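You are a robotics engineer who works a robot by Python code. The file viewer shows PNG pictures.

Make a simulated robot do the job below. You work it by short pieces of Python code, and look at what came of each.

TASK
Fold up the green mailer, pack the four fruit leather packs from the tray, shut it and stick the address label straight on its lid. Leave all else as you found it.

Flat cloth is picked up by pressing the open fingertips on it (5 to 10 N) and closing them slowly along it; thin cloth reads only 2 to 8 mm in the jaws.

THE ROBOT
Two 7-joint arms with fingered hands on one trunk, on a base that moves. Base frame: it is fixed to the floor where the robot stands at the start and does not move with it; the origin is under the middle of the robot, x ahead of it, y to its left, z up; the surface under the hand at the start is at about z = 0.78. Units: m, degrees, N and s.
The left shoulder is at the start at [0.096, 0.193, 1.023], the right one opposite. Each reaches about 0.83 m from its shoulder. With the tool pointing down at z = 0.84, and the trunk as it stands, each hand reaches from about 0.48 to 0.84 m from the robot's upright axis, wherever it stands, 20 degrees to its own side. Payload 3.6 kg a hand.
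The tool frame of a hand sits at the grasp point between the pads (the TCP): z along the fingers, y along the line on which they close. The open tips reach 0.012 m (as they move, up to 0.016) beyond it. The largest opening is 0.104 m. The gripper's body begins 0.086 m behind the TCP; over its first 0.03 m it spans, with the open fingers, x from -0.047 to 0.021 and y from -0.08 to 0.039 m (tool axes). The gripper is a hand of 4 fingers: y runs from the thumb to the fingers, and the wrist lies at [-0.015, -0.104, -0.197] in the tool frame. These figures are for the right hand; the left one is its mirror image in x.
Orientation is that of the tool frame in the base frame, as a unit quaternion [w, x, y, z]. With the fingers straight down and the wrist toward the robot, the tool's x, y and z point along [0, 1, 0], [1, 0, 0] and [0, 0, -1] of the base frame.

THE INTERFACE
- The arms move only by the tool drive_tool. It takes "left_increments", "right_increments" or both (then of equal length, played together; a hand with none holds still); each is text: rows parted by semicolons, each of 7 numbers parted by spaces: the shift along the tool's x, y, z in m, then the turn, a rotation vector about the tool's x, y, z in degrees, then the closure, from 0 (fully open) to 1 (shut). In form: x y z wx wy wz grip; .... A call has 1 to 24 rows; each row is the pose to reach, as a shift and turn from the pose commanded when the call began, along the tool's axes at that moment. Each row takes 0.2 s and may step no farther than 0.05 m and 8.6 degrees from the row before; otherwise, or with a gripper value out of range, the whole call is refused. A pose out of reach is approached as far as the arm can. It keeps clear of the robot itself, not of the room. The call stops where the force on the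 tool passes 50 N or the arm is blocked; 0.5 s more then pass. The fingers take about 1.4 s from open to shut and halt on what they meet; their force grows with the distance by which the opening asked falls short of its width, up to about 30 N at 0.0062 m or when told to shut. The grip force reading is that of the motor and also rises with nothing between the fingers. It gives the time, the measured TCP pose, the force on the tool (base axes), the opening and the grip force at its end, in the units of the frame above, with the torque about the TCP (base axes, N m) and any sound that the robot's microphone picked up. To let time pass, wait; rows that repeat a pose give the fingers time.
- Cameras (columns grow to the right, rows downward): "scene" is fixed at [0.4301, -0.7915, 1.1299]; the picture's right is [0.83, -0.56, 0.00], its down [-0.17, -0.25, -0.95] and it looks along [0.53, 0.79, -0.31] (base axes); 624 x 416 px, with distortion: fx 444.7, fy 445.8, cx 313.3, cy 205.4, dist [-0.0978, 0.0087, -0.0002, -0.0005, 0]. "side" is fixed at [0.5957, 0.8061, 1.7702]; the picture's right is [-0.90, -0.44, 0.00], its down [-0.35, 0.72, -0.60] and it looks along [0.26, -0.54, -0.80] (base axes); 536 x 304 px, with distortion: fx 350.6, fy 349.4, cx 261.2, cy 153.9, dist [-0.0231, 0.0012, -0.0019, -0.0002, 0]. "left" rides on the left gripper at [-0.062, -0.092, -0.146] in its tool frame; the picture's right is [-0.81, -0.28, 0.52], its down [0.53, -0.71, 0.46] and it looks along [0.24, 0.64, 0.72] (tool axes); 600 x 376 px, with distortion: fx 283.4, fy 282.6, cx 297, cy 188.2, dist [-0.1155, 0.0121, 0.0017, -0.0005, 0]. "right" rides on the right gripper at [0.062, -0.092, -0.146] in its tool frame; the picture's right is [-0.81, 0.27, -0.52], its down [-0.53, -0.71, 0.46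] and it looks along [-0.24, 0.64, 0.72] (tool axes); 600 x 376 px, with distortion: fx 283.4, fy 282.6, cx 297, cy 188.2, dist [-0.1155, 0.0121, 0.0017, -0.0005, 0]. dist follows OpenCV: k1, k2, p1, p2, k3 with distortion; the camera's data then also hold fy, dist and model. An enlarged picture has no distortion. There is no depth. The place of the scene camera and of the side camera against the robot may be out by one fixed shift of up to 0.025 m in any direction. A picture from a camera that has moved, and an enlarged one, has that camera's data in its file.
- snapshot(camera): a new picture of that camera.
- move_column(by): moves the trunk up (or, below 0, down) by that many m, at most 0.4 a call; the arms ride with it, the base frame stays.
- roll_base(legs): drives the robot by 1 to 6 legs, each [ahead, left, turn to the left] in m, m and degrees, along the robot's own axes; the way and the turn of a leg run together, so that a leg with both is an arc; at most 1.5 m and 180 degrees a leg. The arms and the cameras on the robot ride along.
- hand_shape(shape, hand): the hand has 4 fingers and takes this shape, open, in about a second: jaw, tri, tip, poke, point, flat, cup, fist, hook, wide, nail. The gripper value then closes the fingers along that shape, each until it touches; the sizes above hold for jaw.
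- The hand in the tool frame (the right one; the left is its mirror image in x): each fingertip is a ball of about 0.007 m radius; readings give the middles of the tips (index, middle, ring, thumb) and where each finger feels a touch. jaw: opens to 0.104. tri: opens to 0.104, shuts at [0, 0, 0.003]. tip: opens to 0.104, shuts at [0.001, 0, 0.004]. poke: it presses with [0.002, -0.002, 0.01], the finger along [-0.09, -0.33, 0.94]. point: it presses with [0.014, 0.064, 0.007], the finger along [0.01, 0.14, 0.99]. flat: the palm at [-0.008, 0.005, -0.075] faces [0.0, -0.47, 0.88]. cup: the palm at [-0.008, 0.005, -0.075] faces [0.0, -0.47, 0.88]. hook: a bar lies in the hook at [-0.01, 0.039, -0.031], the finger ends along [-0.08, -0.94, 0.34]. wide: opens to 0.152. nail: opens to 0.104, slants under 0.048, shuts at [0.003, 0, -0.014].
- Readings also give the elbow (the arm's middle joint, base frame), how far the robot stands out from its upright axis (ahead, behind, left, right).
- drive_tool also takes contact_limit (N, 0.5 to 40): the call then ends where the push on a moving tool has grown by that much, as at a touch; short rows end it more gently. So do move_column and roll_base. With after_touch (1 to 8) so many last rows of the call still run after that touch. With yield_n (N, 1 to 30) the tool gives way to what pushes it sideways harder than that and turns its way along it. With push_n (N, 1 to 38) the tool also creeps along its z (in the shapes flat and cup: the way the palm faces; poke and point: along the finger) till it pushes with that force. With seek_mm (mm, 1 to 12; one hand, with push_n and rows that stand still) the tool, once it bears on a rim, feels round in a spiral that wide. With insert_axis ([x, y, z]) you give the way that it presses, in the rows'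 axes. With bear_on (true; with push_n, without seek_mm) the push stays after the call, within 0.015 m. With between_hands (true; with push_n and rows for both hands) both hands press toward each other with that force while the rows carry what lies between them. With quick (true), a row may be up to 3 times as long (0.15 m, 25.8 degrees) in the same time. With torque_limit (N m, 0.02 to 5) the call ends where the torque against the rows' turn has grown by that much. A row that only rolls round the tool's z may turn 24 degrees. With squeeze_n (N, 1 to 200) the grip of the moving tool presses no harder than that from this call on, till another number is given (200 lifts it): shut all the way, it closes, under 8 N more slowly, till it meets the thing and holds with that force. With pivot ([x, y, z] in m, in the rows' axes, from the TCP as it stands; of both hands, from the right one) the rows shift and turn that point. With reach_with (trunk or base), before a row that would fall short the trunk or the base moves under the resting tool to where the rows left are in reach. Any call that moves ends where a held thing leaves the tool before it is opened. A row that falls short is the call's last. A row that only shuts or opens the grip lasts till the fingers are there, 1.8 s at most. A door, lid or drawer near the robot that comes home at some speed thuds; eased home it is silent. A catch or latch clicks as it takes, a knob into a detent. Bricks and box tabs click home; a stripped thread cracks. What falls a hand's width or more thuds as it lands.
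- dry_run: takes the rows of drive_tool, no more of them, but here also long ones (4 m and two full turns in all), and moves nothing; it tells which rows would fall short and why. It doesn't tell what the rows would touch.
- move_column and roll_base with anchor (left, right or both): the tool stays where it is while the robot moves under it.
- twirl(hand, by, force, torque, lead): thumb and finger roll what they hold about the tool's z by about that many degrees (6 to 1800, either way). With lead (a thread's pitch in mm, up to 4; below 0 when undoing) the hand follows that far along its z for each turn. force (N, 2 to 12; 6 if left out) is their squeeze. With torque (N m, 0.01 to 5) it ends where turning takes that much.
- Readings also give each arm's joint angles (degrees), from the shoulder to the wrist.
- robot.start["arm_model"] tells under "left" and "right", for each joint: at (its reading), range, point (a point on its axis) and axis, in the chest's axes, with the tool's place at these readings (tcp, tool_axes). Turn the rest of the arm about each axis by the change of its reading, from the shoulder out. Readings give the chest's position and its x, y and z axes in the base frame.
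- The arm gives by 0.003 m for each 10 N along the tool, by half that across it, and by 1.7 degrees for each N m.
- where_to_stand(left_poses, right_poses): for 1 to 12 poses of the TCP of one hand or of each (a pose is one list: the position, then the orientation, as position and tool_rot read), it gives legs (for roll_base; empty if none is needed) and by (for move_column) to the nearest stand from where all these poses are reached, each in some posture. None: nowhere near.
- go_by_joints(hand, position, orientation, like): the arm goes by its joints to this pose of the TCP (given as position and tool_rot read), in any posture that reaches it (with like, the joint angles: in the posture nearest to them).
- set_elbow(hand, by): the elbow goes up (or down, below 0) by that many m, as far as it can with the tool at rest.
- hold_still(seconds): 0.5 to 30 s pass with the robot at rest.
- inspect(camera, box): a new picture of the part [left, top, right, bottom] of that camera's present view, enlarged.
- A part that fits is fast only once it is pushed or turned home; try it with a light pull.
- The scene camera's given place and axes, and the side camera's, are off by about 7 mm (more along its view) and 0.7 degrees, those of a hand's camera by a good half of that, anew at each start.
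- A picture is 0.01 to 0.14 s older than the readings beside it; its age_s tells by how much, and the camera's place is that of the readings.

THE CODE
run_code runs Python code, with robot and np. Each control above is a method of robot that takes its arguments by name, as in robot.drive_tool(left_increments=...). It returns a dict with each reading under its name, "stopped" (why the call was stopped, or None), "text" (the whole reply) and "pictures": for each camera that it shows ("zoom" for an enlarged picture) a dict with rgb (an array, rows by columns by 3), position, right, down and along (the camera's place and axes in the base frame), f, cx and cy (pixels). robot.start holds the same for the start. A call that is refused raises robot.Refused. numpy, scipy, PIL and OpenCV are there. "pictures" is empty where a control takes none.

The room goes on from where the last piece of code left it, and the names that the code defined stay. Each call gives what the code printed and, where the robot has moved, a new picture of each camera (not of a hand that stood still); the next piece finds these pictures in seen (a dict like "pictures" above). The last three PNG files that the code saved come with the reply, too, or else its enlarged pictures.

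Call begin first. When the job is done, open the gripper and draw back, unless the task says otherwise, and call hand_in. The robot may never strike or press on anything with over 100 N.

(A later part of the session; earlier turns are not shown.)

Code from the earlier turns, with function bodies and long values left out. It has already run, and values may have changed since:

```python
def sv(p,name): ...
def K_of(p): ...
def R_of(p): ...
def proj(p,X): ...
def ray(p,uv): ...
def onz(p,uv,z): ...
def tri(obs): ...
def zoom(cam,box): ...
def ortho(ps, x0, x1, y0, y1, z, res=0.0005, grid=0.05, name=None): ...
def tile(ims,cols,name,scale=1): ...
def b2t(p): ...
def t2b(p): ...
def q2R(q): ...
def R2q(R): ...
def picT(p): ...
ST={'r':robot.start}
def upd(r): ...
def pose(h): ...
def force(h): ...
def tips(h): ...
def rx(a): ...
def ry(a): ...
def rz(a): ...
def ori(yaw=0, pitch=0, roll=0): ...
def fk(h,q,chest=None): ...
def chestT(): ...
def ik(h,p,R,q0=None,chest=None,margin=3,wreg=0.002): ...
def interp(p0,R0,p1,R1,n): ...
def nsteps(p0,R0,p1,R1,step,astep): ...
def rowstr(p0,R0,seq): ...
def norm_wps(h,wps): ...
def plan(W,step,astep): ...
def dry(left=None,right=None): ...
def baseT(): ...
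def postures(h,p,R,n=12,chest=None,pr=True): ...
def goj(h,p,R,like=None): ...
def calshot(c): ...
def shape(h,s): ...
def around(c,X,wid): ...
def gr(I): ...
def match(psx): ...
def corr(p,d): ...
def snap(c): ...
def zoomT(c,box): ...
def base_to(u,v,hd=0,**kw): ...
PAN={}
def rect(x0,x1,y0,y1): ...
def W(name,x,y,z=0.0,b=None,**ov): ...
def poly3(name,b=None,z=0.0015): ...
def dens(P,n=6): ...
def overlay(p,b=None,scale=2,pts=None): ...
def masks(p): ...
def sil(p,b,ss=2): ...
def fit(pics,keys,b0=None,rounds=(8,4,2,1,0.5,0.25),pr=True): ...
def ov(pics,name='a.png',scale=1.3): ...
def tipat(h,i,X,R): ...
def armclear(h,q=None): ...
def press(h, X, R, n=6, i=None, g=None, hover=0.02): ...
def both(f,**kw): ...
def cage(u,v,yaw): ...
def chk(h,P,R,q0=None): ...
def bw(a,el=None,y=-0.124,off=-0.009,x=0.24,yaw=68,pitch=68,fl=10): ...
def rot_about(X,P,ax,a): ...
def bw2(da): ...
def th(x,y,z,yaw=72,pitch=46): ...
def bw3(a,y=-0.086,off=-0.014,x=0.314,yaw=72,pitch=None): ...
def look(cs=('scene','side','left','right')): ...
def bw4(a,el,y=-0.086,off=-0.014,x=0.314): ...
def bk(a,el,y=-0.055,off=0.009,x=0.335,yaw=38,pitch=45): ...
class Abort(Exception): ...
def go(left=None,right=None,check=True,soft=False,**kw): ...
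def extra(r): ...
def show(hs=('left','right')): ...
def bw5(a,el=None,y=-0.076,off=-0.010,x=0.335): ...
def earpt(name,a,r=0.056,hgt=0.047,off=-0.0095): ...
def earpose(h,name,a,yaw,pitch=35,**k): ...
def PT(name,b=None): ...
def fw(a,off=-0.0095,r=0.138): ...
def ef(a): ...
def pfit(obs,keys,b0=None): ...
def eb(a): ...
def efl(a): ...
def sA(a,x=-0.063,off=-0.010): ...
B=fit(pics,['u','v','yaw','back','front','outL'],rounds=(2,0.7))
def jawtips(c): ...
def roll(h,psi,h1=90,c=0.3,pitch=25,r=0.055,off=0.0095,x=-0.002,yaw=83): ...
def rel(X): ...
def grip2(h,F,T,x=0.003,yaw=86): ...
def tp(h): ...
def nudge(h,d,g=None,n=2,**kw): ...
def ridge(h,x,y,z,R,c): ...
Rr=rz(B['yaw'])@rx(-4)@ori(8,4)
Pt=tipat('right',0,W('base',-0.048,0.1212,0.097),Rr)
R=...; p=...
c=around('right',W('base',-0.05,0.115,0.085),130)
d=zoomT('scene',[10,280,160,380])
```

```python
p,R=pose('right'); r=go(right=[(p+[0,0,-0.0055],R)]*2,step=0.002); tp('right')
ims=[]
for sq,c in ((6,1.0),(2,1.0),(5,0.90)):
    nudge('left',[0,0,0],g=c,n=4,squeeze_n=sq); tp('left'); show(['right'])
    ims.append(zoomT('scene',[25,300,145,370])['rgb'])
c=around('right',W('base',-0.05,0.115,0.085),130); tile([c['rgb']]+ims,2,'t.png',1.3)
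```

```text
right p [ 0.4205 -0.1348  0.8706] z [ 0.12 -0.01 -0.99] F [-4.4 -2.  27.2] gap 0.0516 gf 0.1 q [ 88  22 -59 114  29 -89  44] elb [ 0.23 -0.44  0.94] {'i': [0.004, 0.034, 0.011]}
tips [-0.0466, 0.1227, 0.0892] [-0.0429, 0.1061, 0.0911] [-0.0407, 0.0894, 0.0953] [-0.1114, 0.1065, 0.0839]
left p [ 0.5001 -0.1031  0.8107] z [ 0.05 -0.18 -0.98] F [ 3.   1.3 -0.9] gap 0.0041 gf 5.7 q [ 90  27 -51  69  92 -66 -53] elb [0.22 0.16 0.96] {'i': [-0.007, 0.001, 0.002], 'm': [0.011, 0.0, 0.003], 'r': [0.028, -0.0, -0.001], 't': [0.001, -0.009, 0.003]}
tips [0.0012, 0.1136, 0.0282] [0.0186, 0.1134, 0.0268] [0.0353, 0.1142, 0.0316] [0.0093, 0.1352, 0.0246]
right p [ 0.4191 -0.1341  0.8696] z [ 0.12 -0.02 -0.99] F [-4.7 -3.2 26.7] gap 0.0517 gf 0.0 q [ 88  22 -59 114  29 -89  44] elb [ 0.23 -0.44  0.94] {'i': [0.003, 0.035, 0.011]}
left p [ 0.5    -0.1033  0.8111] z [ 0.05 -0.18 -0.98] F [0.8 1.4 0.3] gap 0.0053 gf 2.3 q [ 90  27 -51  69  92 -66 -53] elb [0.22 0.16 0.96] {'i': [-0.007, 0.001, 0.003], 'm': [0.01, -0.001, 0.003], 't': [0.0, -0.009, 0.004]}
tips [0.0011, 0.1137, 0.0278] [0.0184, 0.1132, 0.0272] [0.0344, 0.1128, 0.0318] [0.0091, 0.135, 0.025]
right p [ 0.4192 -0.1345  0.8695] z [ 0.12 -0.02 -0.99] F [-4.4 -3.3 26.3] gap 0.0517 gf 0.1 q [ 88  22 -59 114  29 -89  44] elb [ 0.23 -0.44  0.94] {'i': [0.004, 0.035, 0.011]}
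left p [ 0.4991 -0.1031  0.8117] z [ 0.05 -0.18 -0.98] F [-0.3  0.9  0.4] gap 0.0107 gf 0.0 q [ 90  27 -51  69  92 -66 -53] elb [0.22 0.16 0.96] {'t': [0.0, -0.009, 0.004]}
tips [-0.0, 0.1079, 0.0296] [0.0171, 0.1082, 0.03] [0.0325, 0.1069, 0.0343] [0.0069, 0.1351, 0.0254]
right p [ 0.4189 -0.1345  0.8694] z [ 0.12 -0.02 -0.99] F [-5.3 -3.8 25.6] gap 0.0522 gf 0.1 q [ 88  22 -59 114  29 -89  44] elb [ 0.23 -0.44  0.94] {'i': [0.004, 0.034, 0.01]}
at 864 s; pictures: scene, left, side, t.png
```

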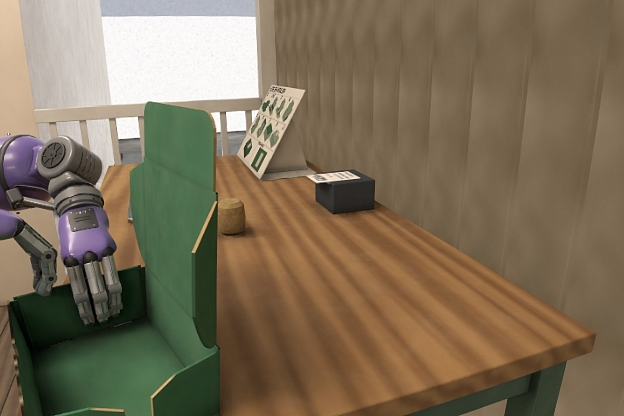

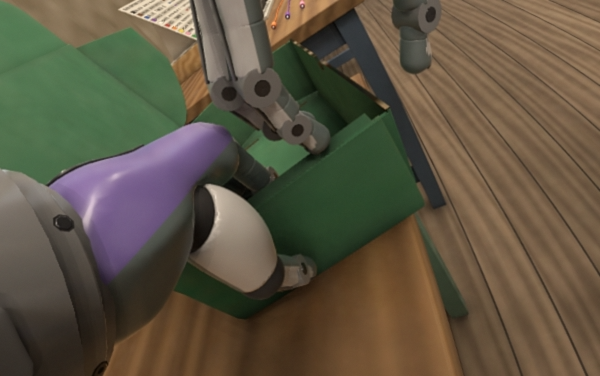

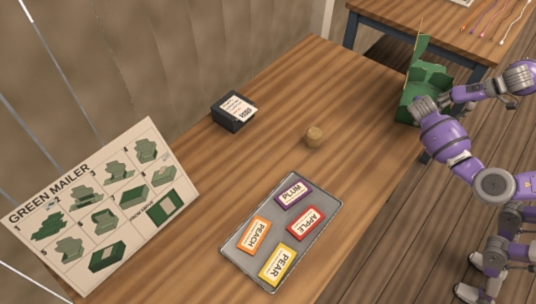

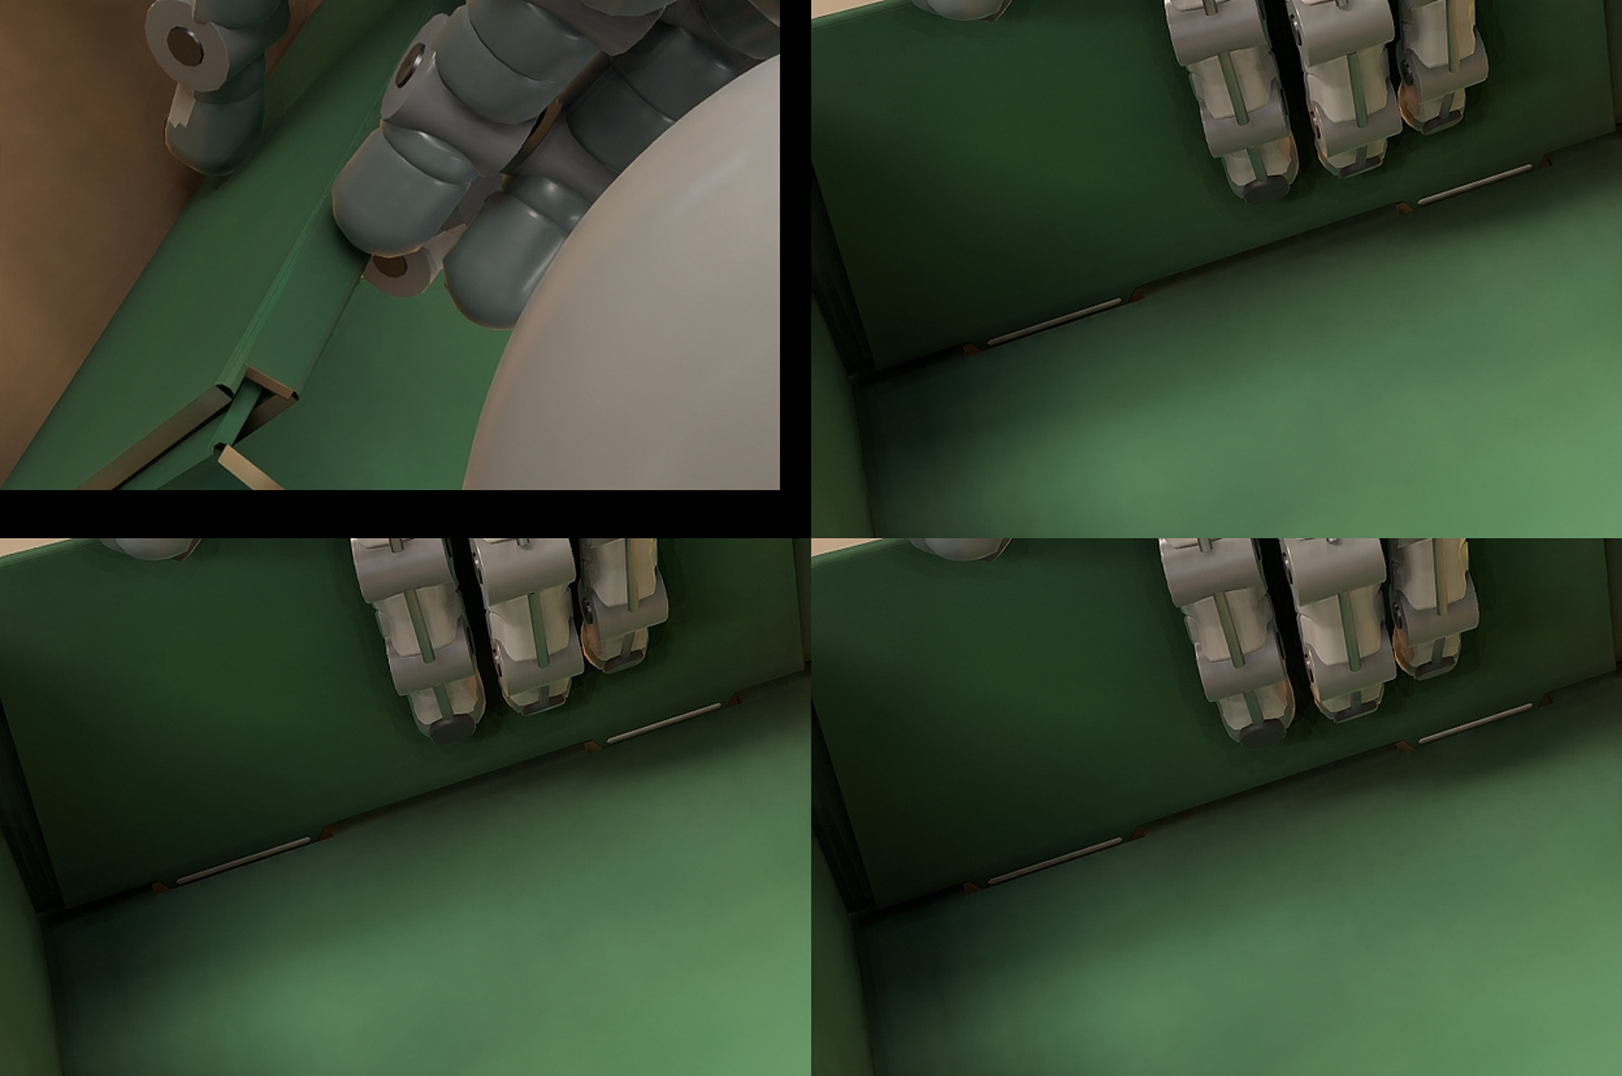

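```python
import inspect as _i
p,R=pose('right'); r=go(right=[(p+[0,-0.0005,-0.004],R)]*2,step=0.002); tp('right')
p,R=pose('right'); r=go(right=[(p+[0,-0.0005,-0.003],R)]*2,step=0.002); tp('right')
print([l for l in r['text'].split('\n') if not l.startswith(('left_','right_'))])
c=around('right',W('base',-0.05,0.115,0.085),130); d=zoomT('scene',[35,325,105,365]); tile([c['rgb'],d['rgb']],2,'t.png',1.3)
```

```text
right p [ 0.4188 -0.135   0.8683] z [ 0.13 -0.02 -0.99] F [-5.2 -4.3 29.2] gap 0.0522 gf 0.1 q [ 87  22 -59 114  28 -89  44] elb [ 0.22 -0.44  0.94] {'i': [0.003, 0.035, 0.011]}
tips [-0.0475, 0.1219, 0.0873] [-0.0446, 0.1063, 0.089] [-0.0425, 0.0896, 0.0932] [-0.1131, 0.107, 0.0815]
right p [ 0.4178 -0.1361  0.8692] z [ 0.13 -0.01 -0.99] F [-7.2 -3.9 33.5] gap 0.0523 gf 0.1 q [ 87  22 -59 114  28 -88  44] elb [ 0.22 -0.44  0.94] {'i': [0.003, 0.036, 0.011]}
tips [-0.0484, 0.1215, 0.0883] [-0.0458, 0.1056, 0.0901] [-0.0437, 0.0888, 0.0943] [-0.1143, 0.106, 0.0821]
['clock: 866.0', "right joints allow a turn about the tool's z of: [40.0, -200.0]", 'trunk travel left (down, up): [-0.333, 0.203]', 'robot x, y, heading: [-0.1473, -0.1278, -13.9]', 'stands out: [0.657, 0.279, 0.393, 0.355]', 'chest position: [-0.0838, -0.1412, 1.1135]', 'chest axes: [[0.8201, -0.2008, -0.5358], [0.2381, 0.9713, 0.0003], [0.5204, -0.1278, 0.8443]]']
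at 866 s; pictures: scene, side, t.png
```

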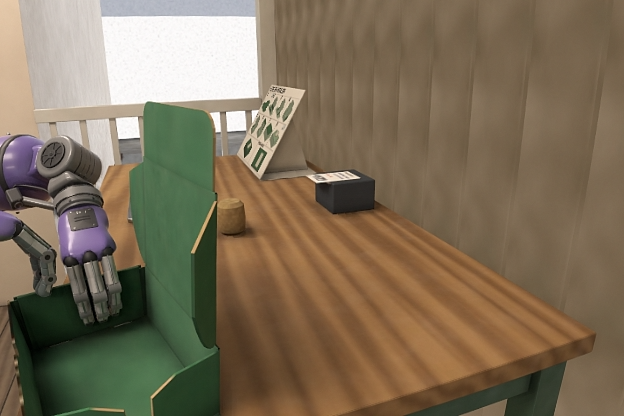

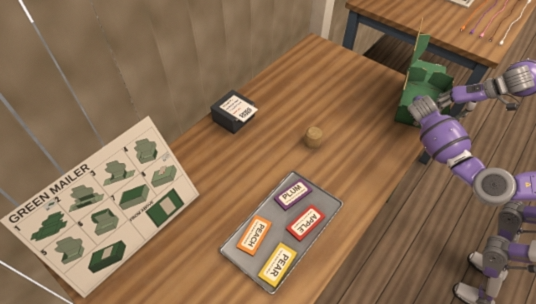

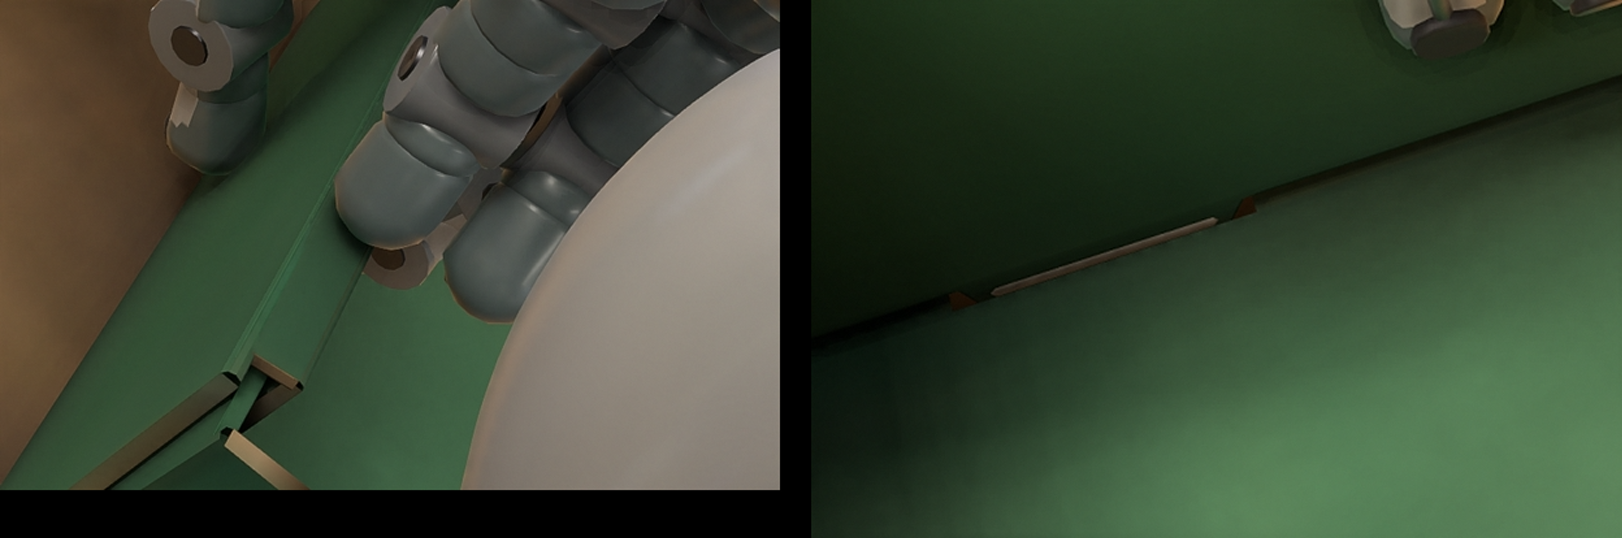

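```python
print([k for k in robot.start.keys()])
LOG=[]
def upd(r):
    if 'left_position' in r: ST['r']=r; LOG.append(r['text'])
    for l in r['text'].split('\n'):
        if any(w in l.lower() for w in ('click','sound','heard','thud','crack','microph')): print('   SOUND:',l)
    return r
p,R=pose('right'); r=go(right=[(p+[-0.001,0.0,-0.003],R)]*2,step=0.002); tp('right')
nudge('left',[0,0.001,0],g=1.0,n=4,squeeze_n=5); 
d0=zoomT('scene',[35,325,105,365])
nudge('left',[0,0,0],g=0.88,n=4); show(['right'])
d=zoomT('scene',[35,325,105,365]); tile([d0['rgb'],d['rgb']],2,'t.png',1.3)
```

```text
['stopped', 'text', 'clock', 'left_position', 'left_tool_rot', 'left_force', 'left_moment', 'left_finger_gap', 'left_grip_force', 'left_shape', 'left_fingertips', 'left_joint angles', 'left_elbow', 'right_position', 'right_tool_rot', 'right_force', 'right_moment', 'right_finger_gap', 'right_grip_force', 'right_shape', 'right_fingertips', 'right_joint angles', 'right_elbow', 'trunk travel left (down, up)', 'robot x, y, heading', 'stands out', 'chest position', 'chest axes', 'pictures', 'arm_model']
   SOUND: heard: click, click
   >> ['heard: click, click']
right p [ 0.4197 -0.136   0.8673] z [ 0.14 -0.01 -0.99] F [-6.8 -6.2 36.1] gap 0.0526 gf 0.1 q [ 86  22 -59 115  27 -88  45] elb [ 0.22 -0.44  0.94] {'i': [0.004, 0.036, 0.01]}
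tips [-0.0453, 0.1212, 0.0868] [-0.044, 0.105, 0.0886] [-0.042, 0.0883, 0.0928] [-0.1123, 0.1059, 0.0799]
left p [ 0.4989 -0.1048  0.8123] z [ 0.05 -0.18 -0.98] F [-1.3 -2.1  2.7] gap 0.0034 gf 4.9 q [ 90  27 -51  69  92 -66 -53] elb [0.22 0.16 0.96] {'i': [-0.006, 0.002, 0.004], 'm': [0.01, 0.001, 0.002], 'r': [0.027, -0.0, 0.0], 't': [0.001, -0.008, 0.003]}
left p [ 0.4997 -0.1032  0.8115] z [ 0.05 -0.18 -0.98] F [-0.1  0.1 -0.6] gap 0.0105 gf 0.0 q [ 90  27 -51  69  92 -66 -54] elb [0.22 0.16 0.96] 
right p [ 0.4192 -0.1361  0.8691] z [ 0.15 -0.01 -0.99] F [-4.1 -3.4 38.1] gap 0.0524 gf 0.0 q [ 87  22 -59 115  27 -88  44] elb [ 0.22 -0.44  0.94] {'i': [0.004, 0.035, 0.012]}
at 871 s; pictures: scene, side, t.png
```

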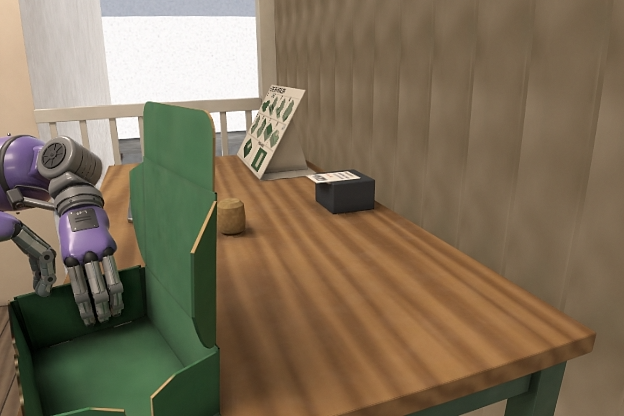

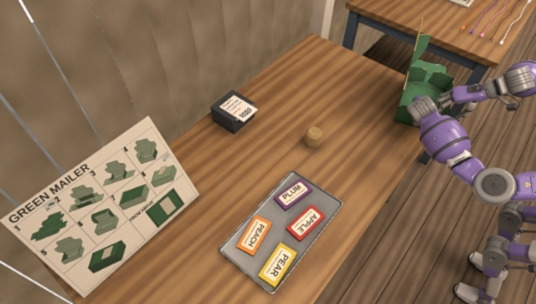

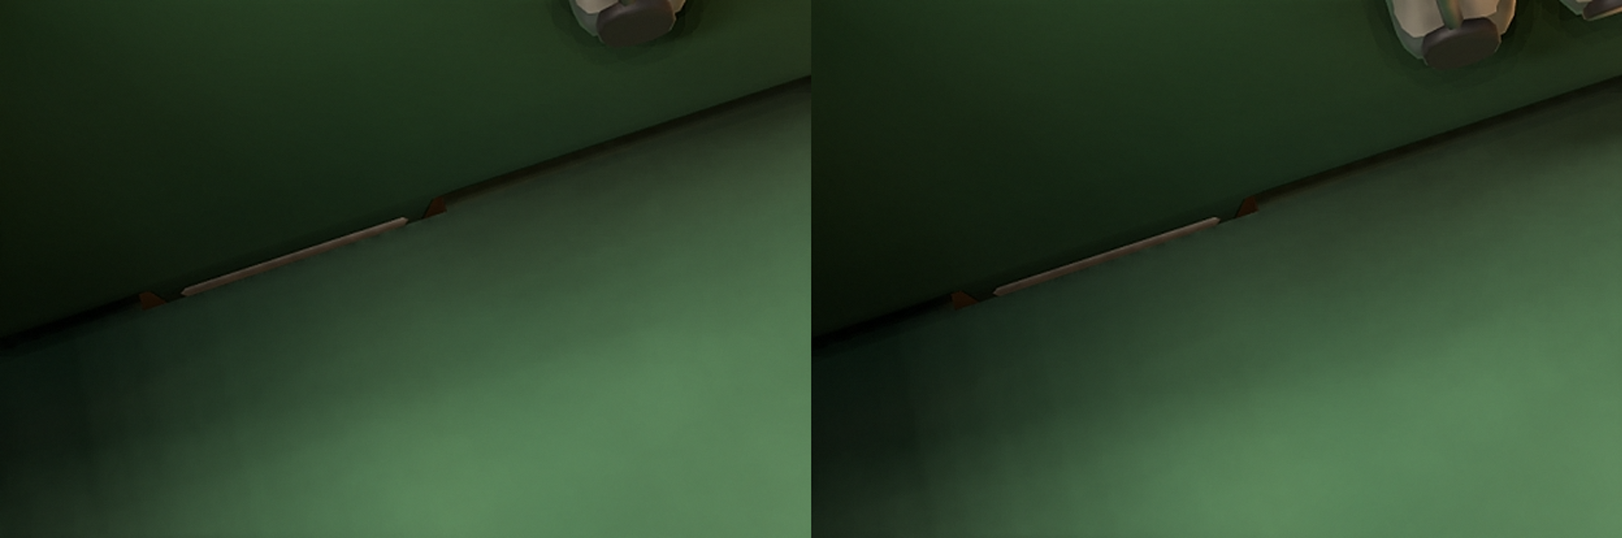

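```python
for i in range(3):
    p,R=pose('right'); go(right=[(p+[-0.001,0,0.010],R)],step=0.004)
p,R=pose('right'); go(right=[(p+[-0.03,-0.03,0.03],R)],step=0.01)
nudge('left',[0,0,0],g=0.7,n=2)
B.update(spL=85,inL=95,outL=90,efL=90,ebL=90)
pl=snap('left'); pr=snap('right'); a=around('side',W('base',0,0,0.1),170); b=zoomT('scene',[0,80,330,416])
B.update(fit([pl,pr,a,b],['u','v','yaw','back','front','flR','lid']))
d=zoomT('scene',[25,300,145,370]); ov([pr,d,a,b],'a.png',1.35); print(B)
```

```text
right p [ 0.4191 -0.1377  0.8688] z [ 0.12 -0.02 -0.99] F [-1.4 -3.  24.4] gap 0.0525 gf 0.0 q [ 87  22 -59 114  29 -89  44] elb [ 0.23 -0.44  0.94] {'i': [0.004, 0.036, 0.011]}
right p [ 0.418  -0.136   0.8697] z [ 0.1  -0.03 -0.99] F [ 1.  -1.   8.5] gap 0.053 gf 0.2 q [ 88  21 -59 113  30 -91  44] elb [ 0.23 -0.44  0.94] {'i': [0.004, 0.038, 0.012]}
right p [ 0.416  -0.1376  0.8743] z [ 0.08 -0.04 -1.  ] F [ 0.2 -0.6  0. ] gap 0.0511 gf 0.1 q [ 89  20 -58 113  32 -92  44] elb [ 0.23 -0.44  0.95] 
right p [ 0.3857 -0.1669  0.9049] z [ 0.08 -0.04 -1.  ] F [ 0.3 -0.2 -0.3] gap 0.0519 gf 0.1 q [ 89  25 -54 123  36 -99  45] elb [ 0.22 -0.46  0.95] 
left p [ 0.5001 -0.1029  0.8105] z [ 0.05 -0.18 -0.98] F [-0.8 -0.8 -0.6] gap 0.0257 gf 0.1 q [ 89  27 -51  70  91 -66 -53] elb [0.22 0.16 0.96] 
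fit {'u': 0.526, 'v': -0.2208, 'yaw': 16.5, 'back': 85.6, 'front': 88.5, 'flR': 38.2, 'lid': -0.8} 9070
{'u': 0.5260000000000001, 'v': -0.22075, 'yaw': 16.450000000000003, 'front': 88.5, 'back': 85.625, 'lid': -0.75, 'tuck': 0, 'efL': 90, 'ebL': 90, 'flL': 0.0, 'outL': 90, 'spL': 85, 'inL': 95, 'efR': 73.88675277104777, 'ebR': 75.65164700498869, 'flR': 38.25, 'outR': 0, 'spR': -0.75, 'inR': 0.0}
at 882 s; pictures: scene, right, left, side, a.png
```

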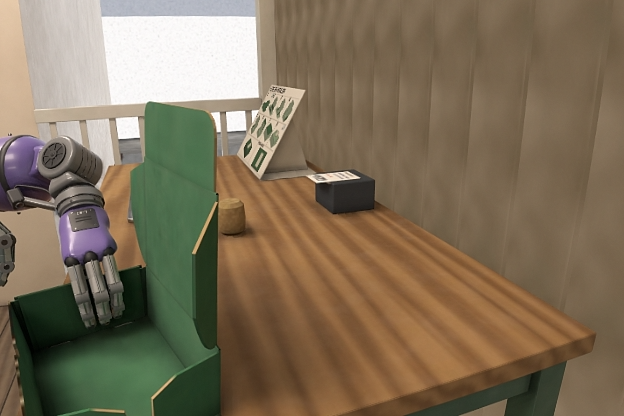

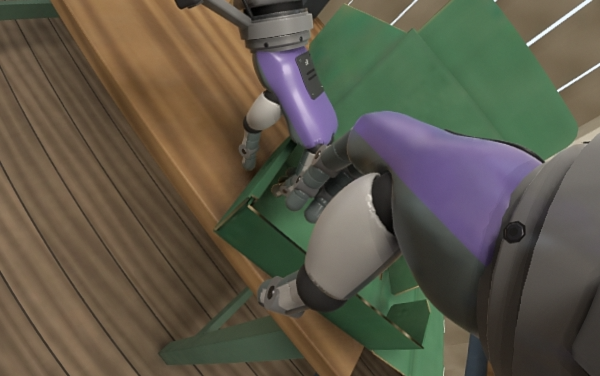

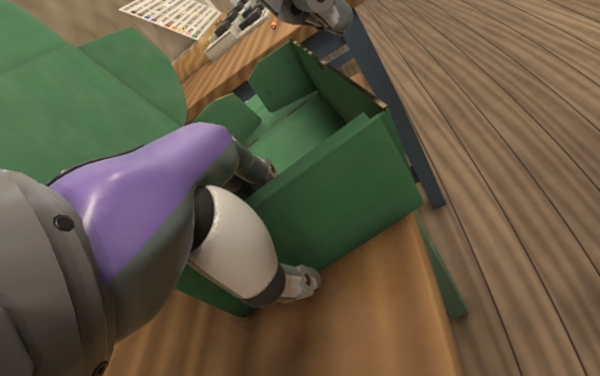

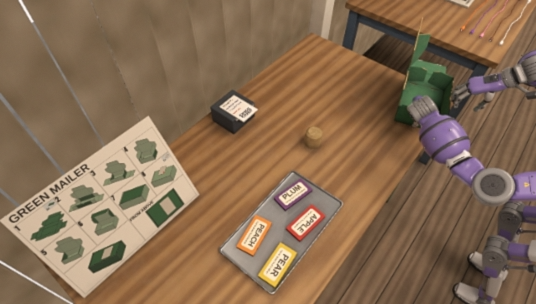

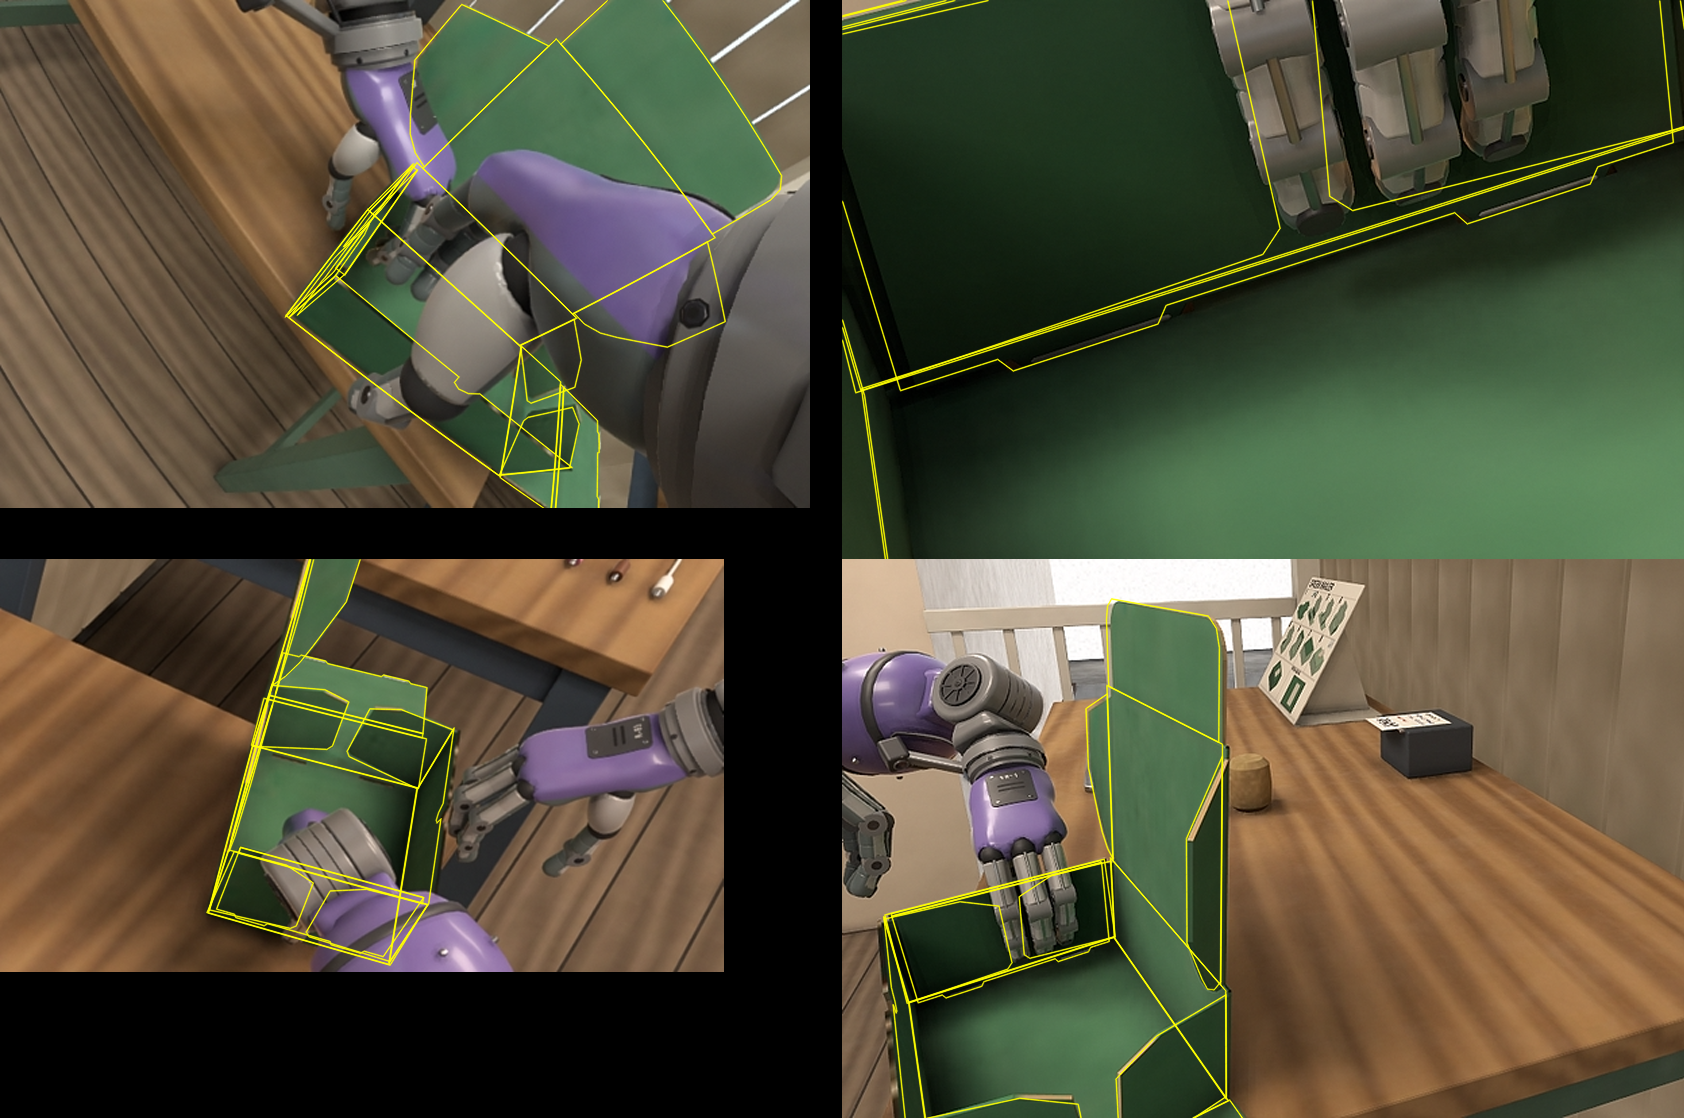

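```python
print({k:v[1:] for k,v in PAN.items() if k in('lid','flR','tuck','front')})
nudge('left',[0,0,-0.001],g=1.0,n=5,squeeze_n=15)
Rf=rz(B['yaw'])@ori(-8,40)
def fp(a,off=0.009): return (W('flR',0.235,-0.163,off,flR=a)-Rf@np.array([-0.003,0.012,0.004]),Rf,0.9)
p,R=pose('right')
wp=[(np.array([0.42,-0.27,0.94]),rz(B['yaw'])@ori(0,20),0.9),(fp(45,0.03)[0]+rz(B['yaw'])@[-0.03,0,0],Rf,0.9),fp(45,0.012)]
go(right=wp,step=0.015); tp('right')
```

```text
{'front': ((-0.078, 0), (0, 1, 0), [(-0.078, -0.1185), (-0.078, 0.1185), (-0.155, 0.1185), (-0.155, 0.0105), (-0.147, 0.007), (-0.144, 0), (-0.147, -0.007), (-0.155, -0.0105), (-0.155, -0.1185)]), 'lid': ((0.156, 0), (0, -1, 0), [(0.156, -0.111), (0.308, -0.111), (0.308, 0.111), (0.156, 0.111)]), 'tuck': ((0.308, 0), (0, -1, 0), [(0.308, -0.106), (0.361, -0.106), (0.371, -0.102), (0.377, -0.091), (0.377, 0.091), (0.371, 0.102), (0.361, 0.106), (0.308, 0.106)]), 'flR': ((0, -0.111), (-1, 0, 0), [(0.158, -0.111), (0.162, -0.126), (0.172, -0.141), (0.185, -0.152), (0.222, -0.179), (0.277, -0.179), (0.301, -0.111)])}
left p [ 0.4996 -0.1038  0.8099] z [ 0.05 -0.18 -0.98] F [0.5 0.1 0.7] gap 0.0051 gf 14.9 q [ 89  27 -51  70  91 -66 -53] elb [0.22 0.16 0.96] {'i': [-0.006, 0.003, 0.003], 'm': [0.01, 0.002, 0.003], 'r': [0.026, 0.001, 0.0], 't': [0.001, -0.007, 0.004]}
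right p [ 0.5989 -0.3398  0.9381] z [ 0.64  0.09 -0.77] F [-0.2 -0.   0. ] gap 0.0107 gf 0.0 q [ 78  40 -40  99  14 -44  43] elb [ 0.16 -0.54  0.94] 
tips [0.0496, -0.1304, 0.1635] [0.0465, -0.1469, 0.1622] [0.0423, -0.1634, 0.1663] [0.0287, -0.1333, 0.1473]
at 888 s; pictures: scene, right, left, side
```

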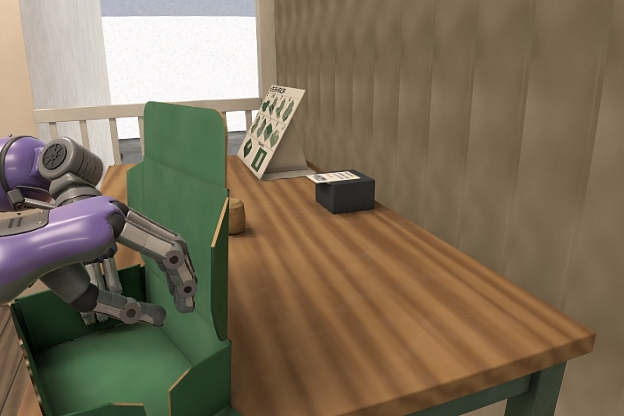

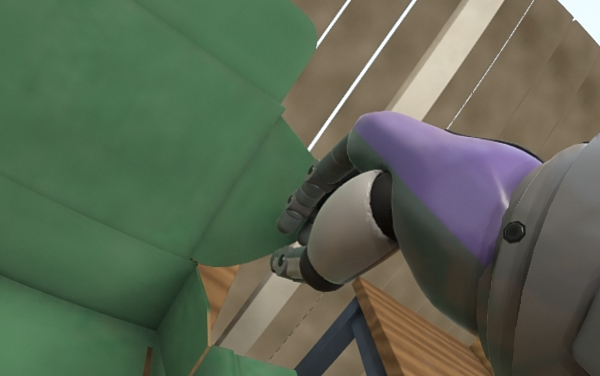

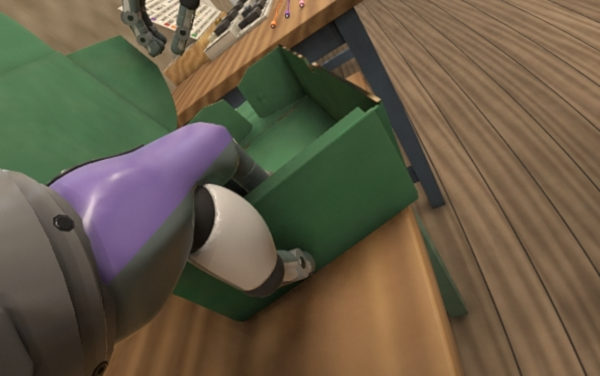

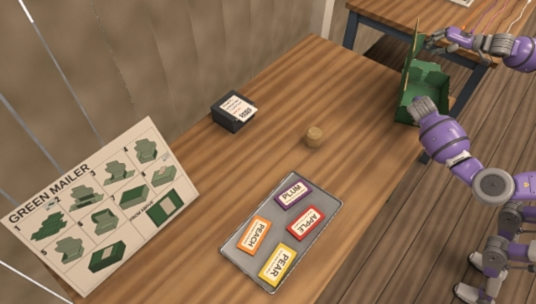

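```python
def views():
    return [snap('left'),snap('right'),around('side',W('base',0,0,0.1),170),around('scene',W('base',0.02,0,0.13),400)]
V=views(); B.update(fit(V,['u','v','yaw','flR','lid']))
Rf=rz(B['yaw'])@ori(-8,48)
go(right=[fp(a) for a in (30,20,10,0,-8)],step=0.005); tp('right'); show(['left'])
p,R=pose('right'); go(right=[(p+rz(B['yaw'])@[-0.04,0,0],R)],step=0.01)
V=views(); B['flR']=5; B.update(fit(V,['u','v','yaw','flR','lid','back'])); ov(V)
```

```text
fit {'u': 0.5325, 'v': -0.2177, 'yaw': 20.4, 'flR': 38.2, 'lid': -0.8} 8443
right p [ 0.661  -0.3411  0.9323] z [ 0.73  0.16 -0.67] F [-0.5  0.6  0.8] gap 0.0107 gf 0.1 q [ 82  34 -42  79  13 -22  39] elb [ 0.19 -0.51  0.94] {'i': [0.001, 0.013, 0.012]}
tips [0.0887, -0.1561, 0.1584] [0.0872, -0.1722, 0.1581] [0.0825, -0.1886, 0.1619] [0.0716, -0.159, 0.1405]
left p [ 0.4997 -0.104   0.8099] z [ 0.05 -0.19 -0.98] F [-0.4 -0.6  0.1] gap 0.0042 gf 15.4 q [ 89  27 -51  70  91 -66 -53] elb [0.22 0.16 0.96] {'i': [-0.006, 0.004, 0.003], 'm': [0.01, 0.001, 0.003], 'r': [0.026, -0.002, -0.001], 't': [0.001, -0.007, 0.004]}
right p [ 0.6239 -0.3541  0.932 ] z [ 0.73  0.16 -0.67] F [-0.2 -0.1 -0.6] gap 0.0112 gf 0.1 q [ 75  40 -38  90  12 -26  41] elb [ 0.16 -0.54  0.93] 
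fit {'u': 0.538, 'v': -0.2152, 'yaw': 22.2, 'flR': 32.0, 'lid': -2.2, 'back': 85.6} 9544
at 893 s; pictures: scene, right, side, a.png
```

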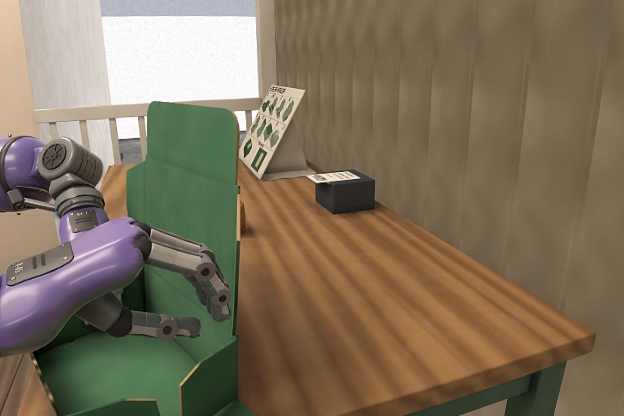

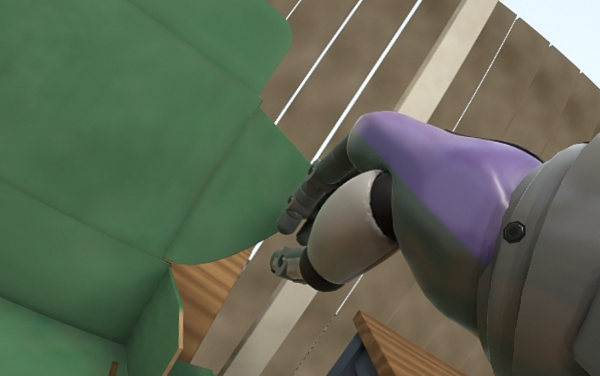

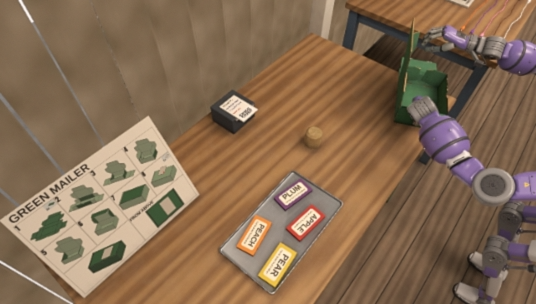

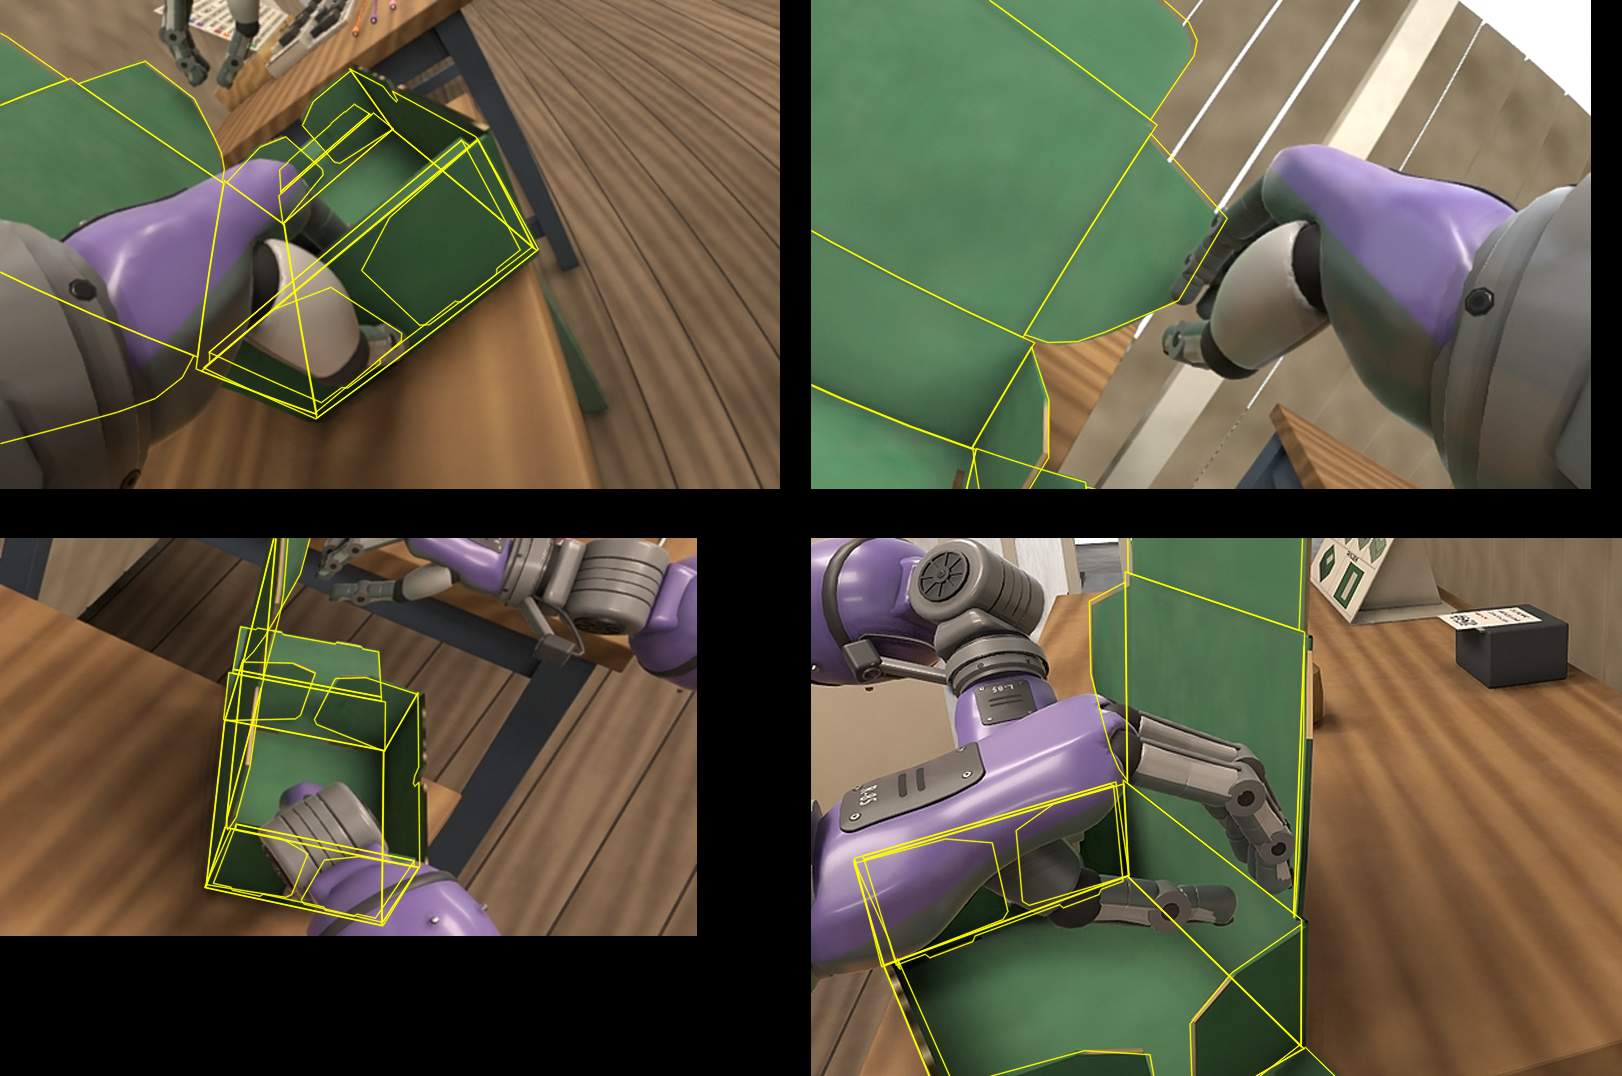

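```python
p,R=pose('right'); go(right=[(p+rz(B['yaw'])@[-0.04,-0.02,0.0],R)],step=0.015,quiet=True)
nudge('left',[0,0,0],g=0.7,n=2,squeeze_n=200,quiet=True)
p,R=pose('left'); LH=rz(B['yaw'])@ori(-72,1.5)
go(left=[(p+[0,0,0.04],R,0.65),(p+[0,0,0.085],R,0.6)],step=0.01)
X=W('base',-0.008,0.038,0.0135)
go(left=[(X+[0,0,0.105],LH,0.32)],step=0.012); go(left=[(X+[0,0,0.03],LH,0.32)],step=0.012); tp('left')
press('left',X,LH,22,hover=0.01); tp('left')
```

```text
left p [ 0.4997 -0.1021  0.8954] z [ 0.05 -0.18 -0.98] F [1.5 0.7 0.7] gap 0.0394 gf 0.2 q [ 96  29 -49  75  92 -73 -44] elb [0.24 0.17 0.99] 
left p [ 0.5164 -0.1839  0.8976] z [ 0.01 -0.02 -1.  ] F [-0.4  0.   0. ] gap 0.0718 gf 0.1 q [104  18 -60  78  66 -69   1] elb [0.26 0.11 1.02] 
left p [ 0.5165 -0.1828  0.8243] z [ 0.02 -0.02 -1.  ] F [ 0.4 -0.3 -0.7] gap 0.0721 gf 0.0 q [ 96  18 -62  76  61 -62  -1] elb [0.25 0.11 0.98] 
tips [-0.0, -0.0034, 0.0398] [0.0157, 0.002, 0.0412] [0.0323, 0.006, 0.0452] [-0.0207, 0.0789, 0.0398]
   STOPPED stopped in row 5 (left hand): the force on the tool changed by as much as was asked; the commanded pose now lies on the row's line, as far along as the tool got
left p [ 0.5177 -0.1859  0.7949] z [ 0.01 -0.01 -1.  ] F [-0.4  0.1 21.7] gap 0.0734 gf 15.8 q [ 95  17 -64  73  61 -59  -2] elb [0.25 0.1  0.97] {'m': [0.007, 0.042, 0.012], 't': [-0.002, -0.05, 0.01]}
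tips [0.0, -0.0066, 0.0097] [0.0157, -0.0012, 0.0112] [0.0323, 0.0028, 0.0151] [-0.02, 0.0769, 0.0113]
at 905 s; pictures: scene, right, left, side
```

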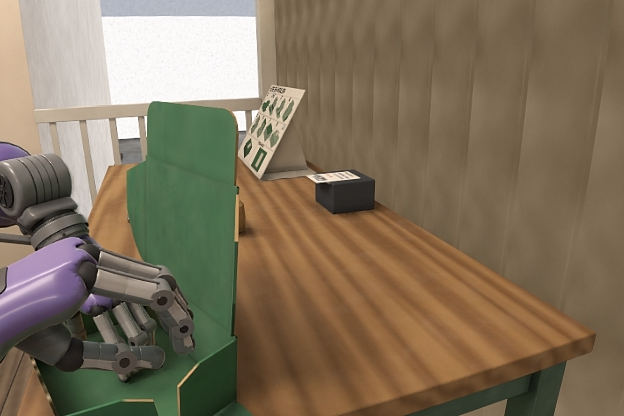

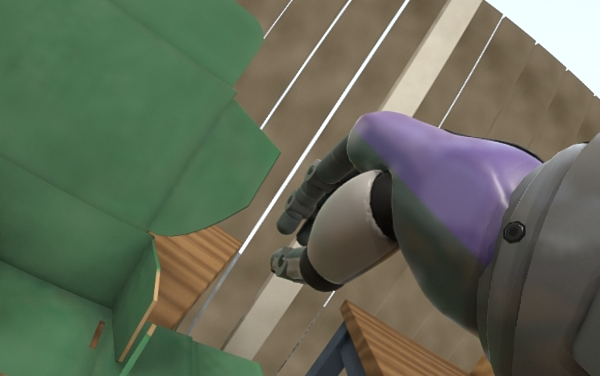

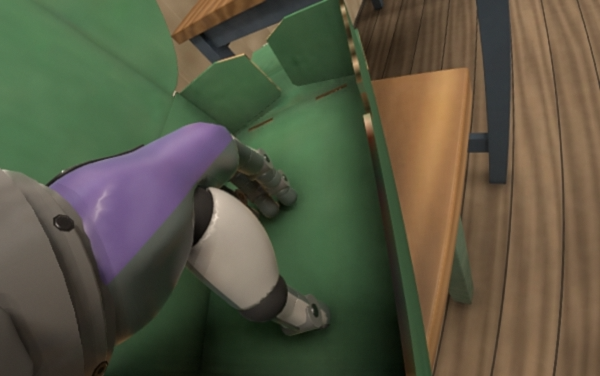

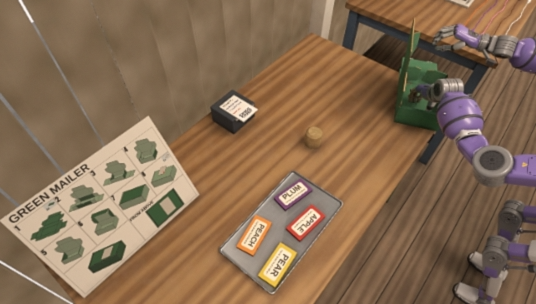

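```python
Rf=rz(B['yaw'])@ori(-8,48)
def fp(a,off=0.009,lid=0): return (W('flR',0.240,-0.158,off,flR=a,lid=lid)-Rf@np.array([-0.003,0.012,0.004]),Rf,0.9)
go(right=[fp(34,0.02)],step=0.012,quiet=True)
for a,l in ((15,-2),(0,-4),(-12,-7)):
    go(right=[fp(a,lid=l)],step=0.005)
V0=views()
p,R=pose('right'); go(right=[(p+rz(B['yaw'])@[-0.06,-0.01,0],R)],step=0.01)
V=views(); B['flR']=10; B.update(fit(V,['u','v','yaw','flR','lid'])); ov(V[1:]+[V0[3]])
```

```text
right p [ 0.6525 -0.3288  0.9379] z [ 0.72  0.18 -0.67] F [-0.6  0.2  0.6] gap 0.0113 gf 0.0 q [ 82  35 -43  82  14 -23  39] elb [ 0.19 -0.51  0.95] {'m': [-0.013, 0.03, 0.001]}
right p [ 0.6678 -0.3281  0.9389] z [ 0.72  0.18 -0.67] F [ 0.  -0.9  0.2] gap 0.0115 gf 0.0 q [ 85  34 -46  77  17 -21  37] elb [ 0.2  -0.51  0.95] {'m': [-0.012, 0.031, 0.0]}
right p [ 0.6806 -0.323   0.9341] z [ 0.72  0.18 -0.67] F [-1.5 -1.1  0.8] gap 0.0108 gf 0.1 q [ 87  31 -46  72  17 -19  37] elb [ 0.21 -0.49  0.96] {'i': [0.01, 0.012, 0.013]}
right p [ 0.6303 -0.3552  0.9331] z [ 0.72  0.18 -0.67] F [-0.5 -0.2 -0.3] gap 0.0103 gf 0.0 q [ 78  41 -41  88  16 -23  39] elb [ 0.17 -0.54  0.94] 
fit {'u': 0.539, 'v': -0.2135, 'yaw': 21.2, 'flR': -1.6, 'lid': -2.2} 10608
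at 913 s; pictures: scene, right, side, a.png
```

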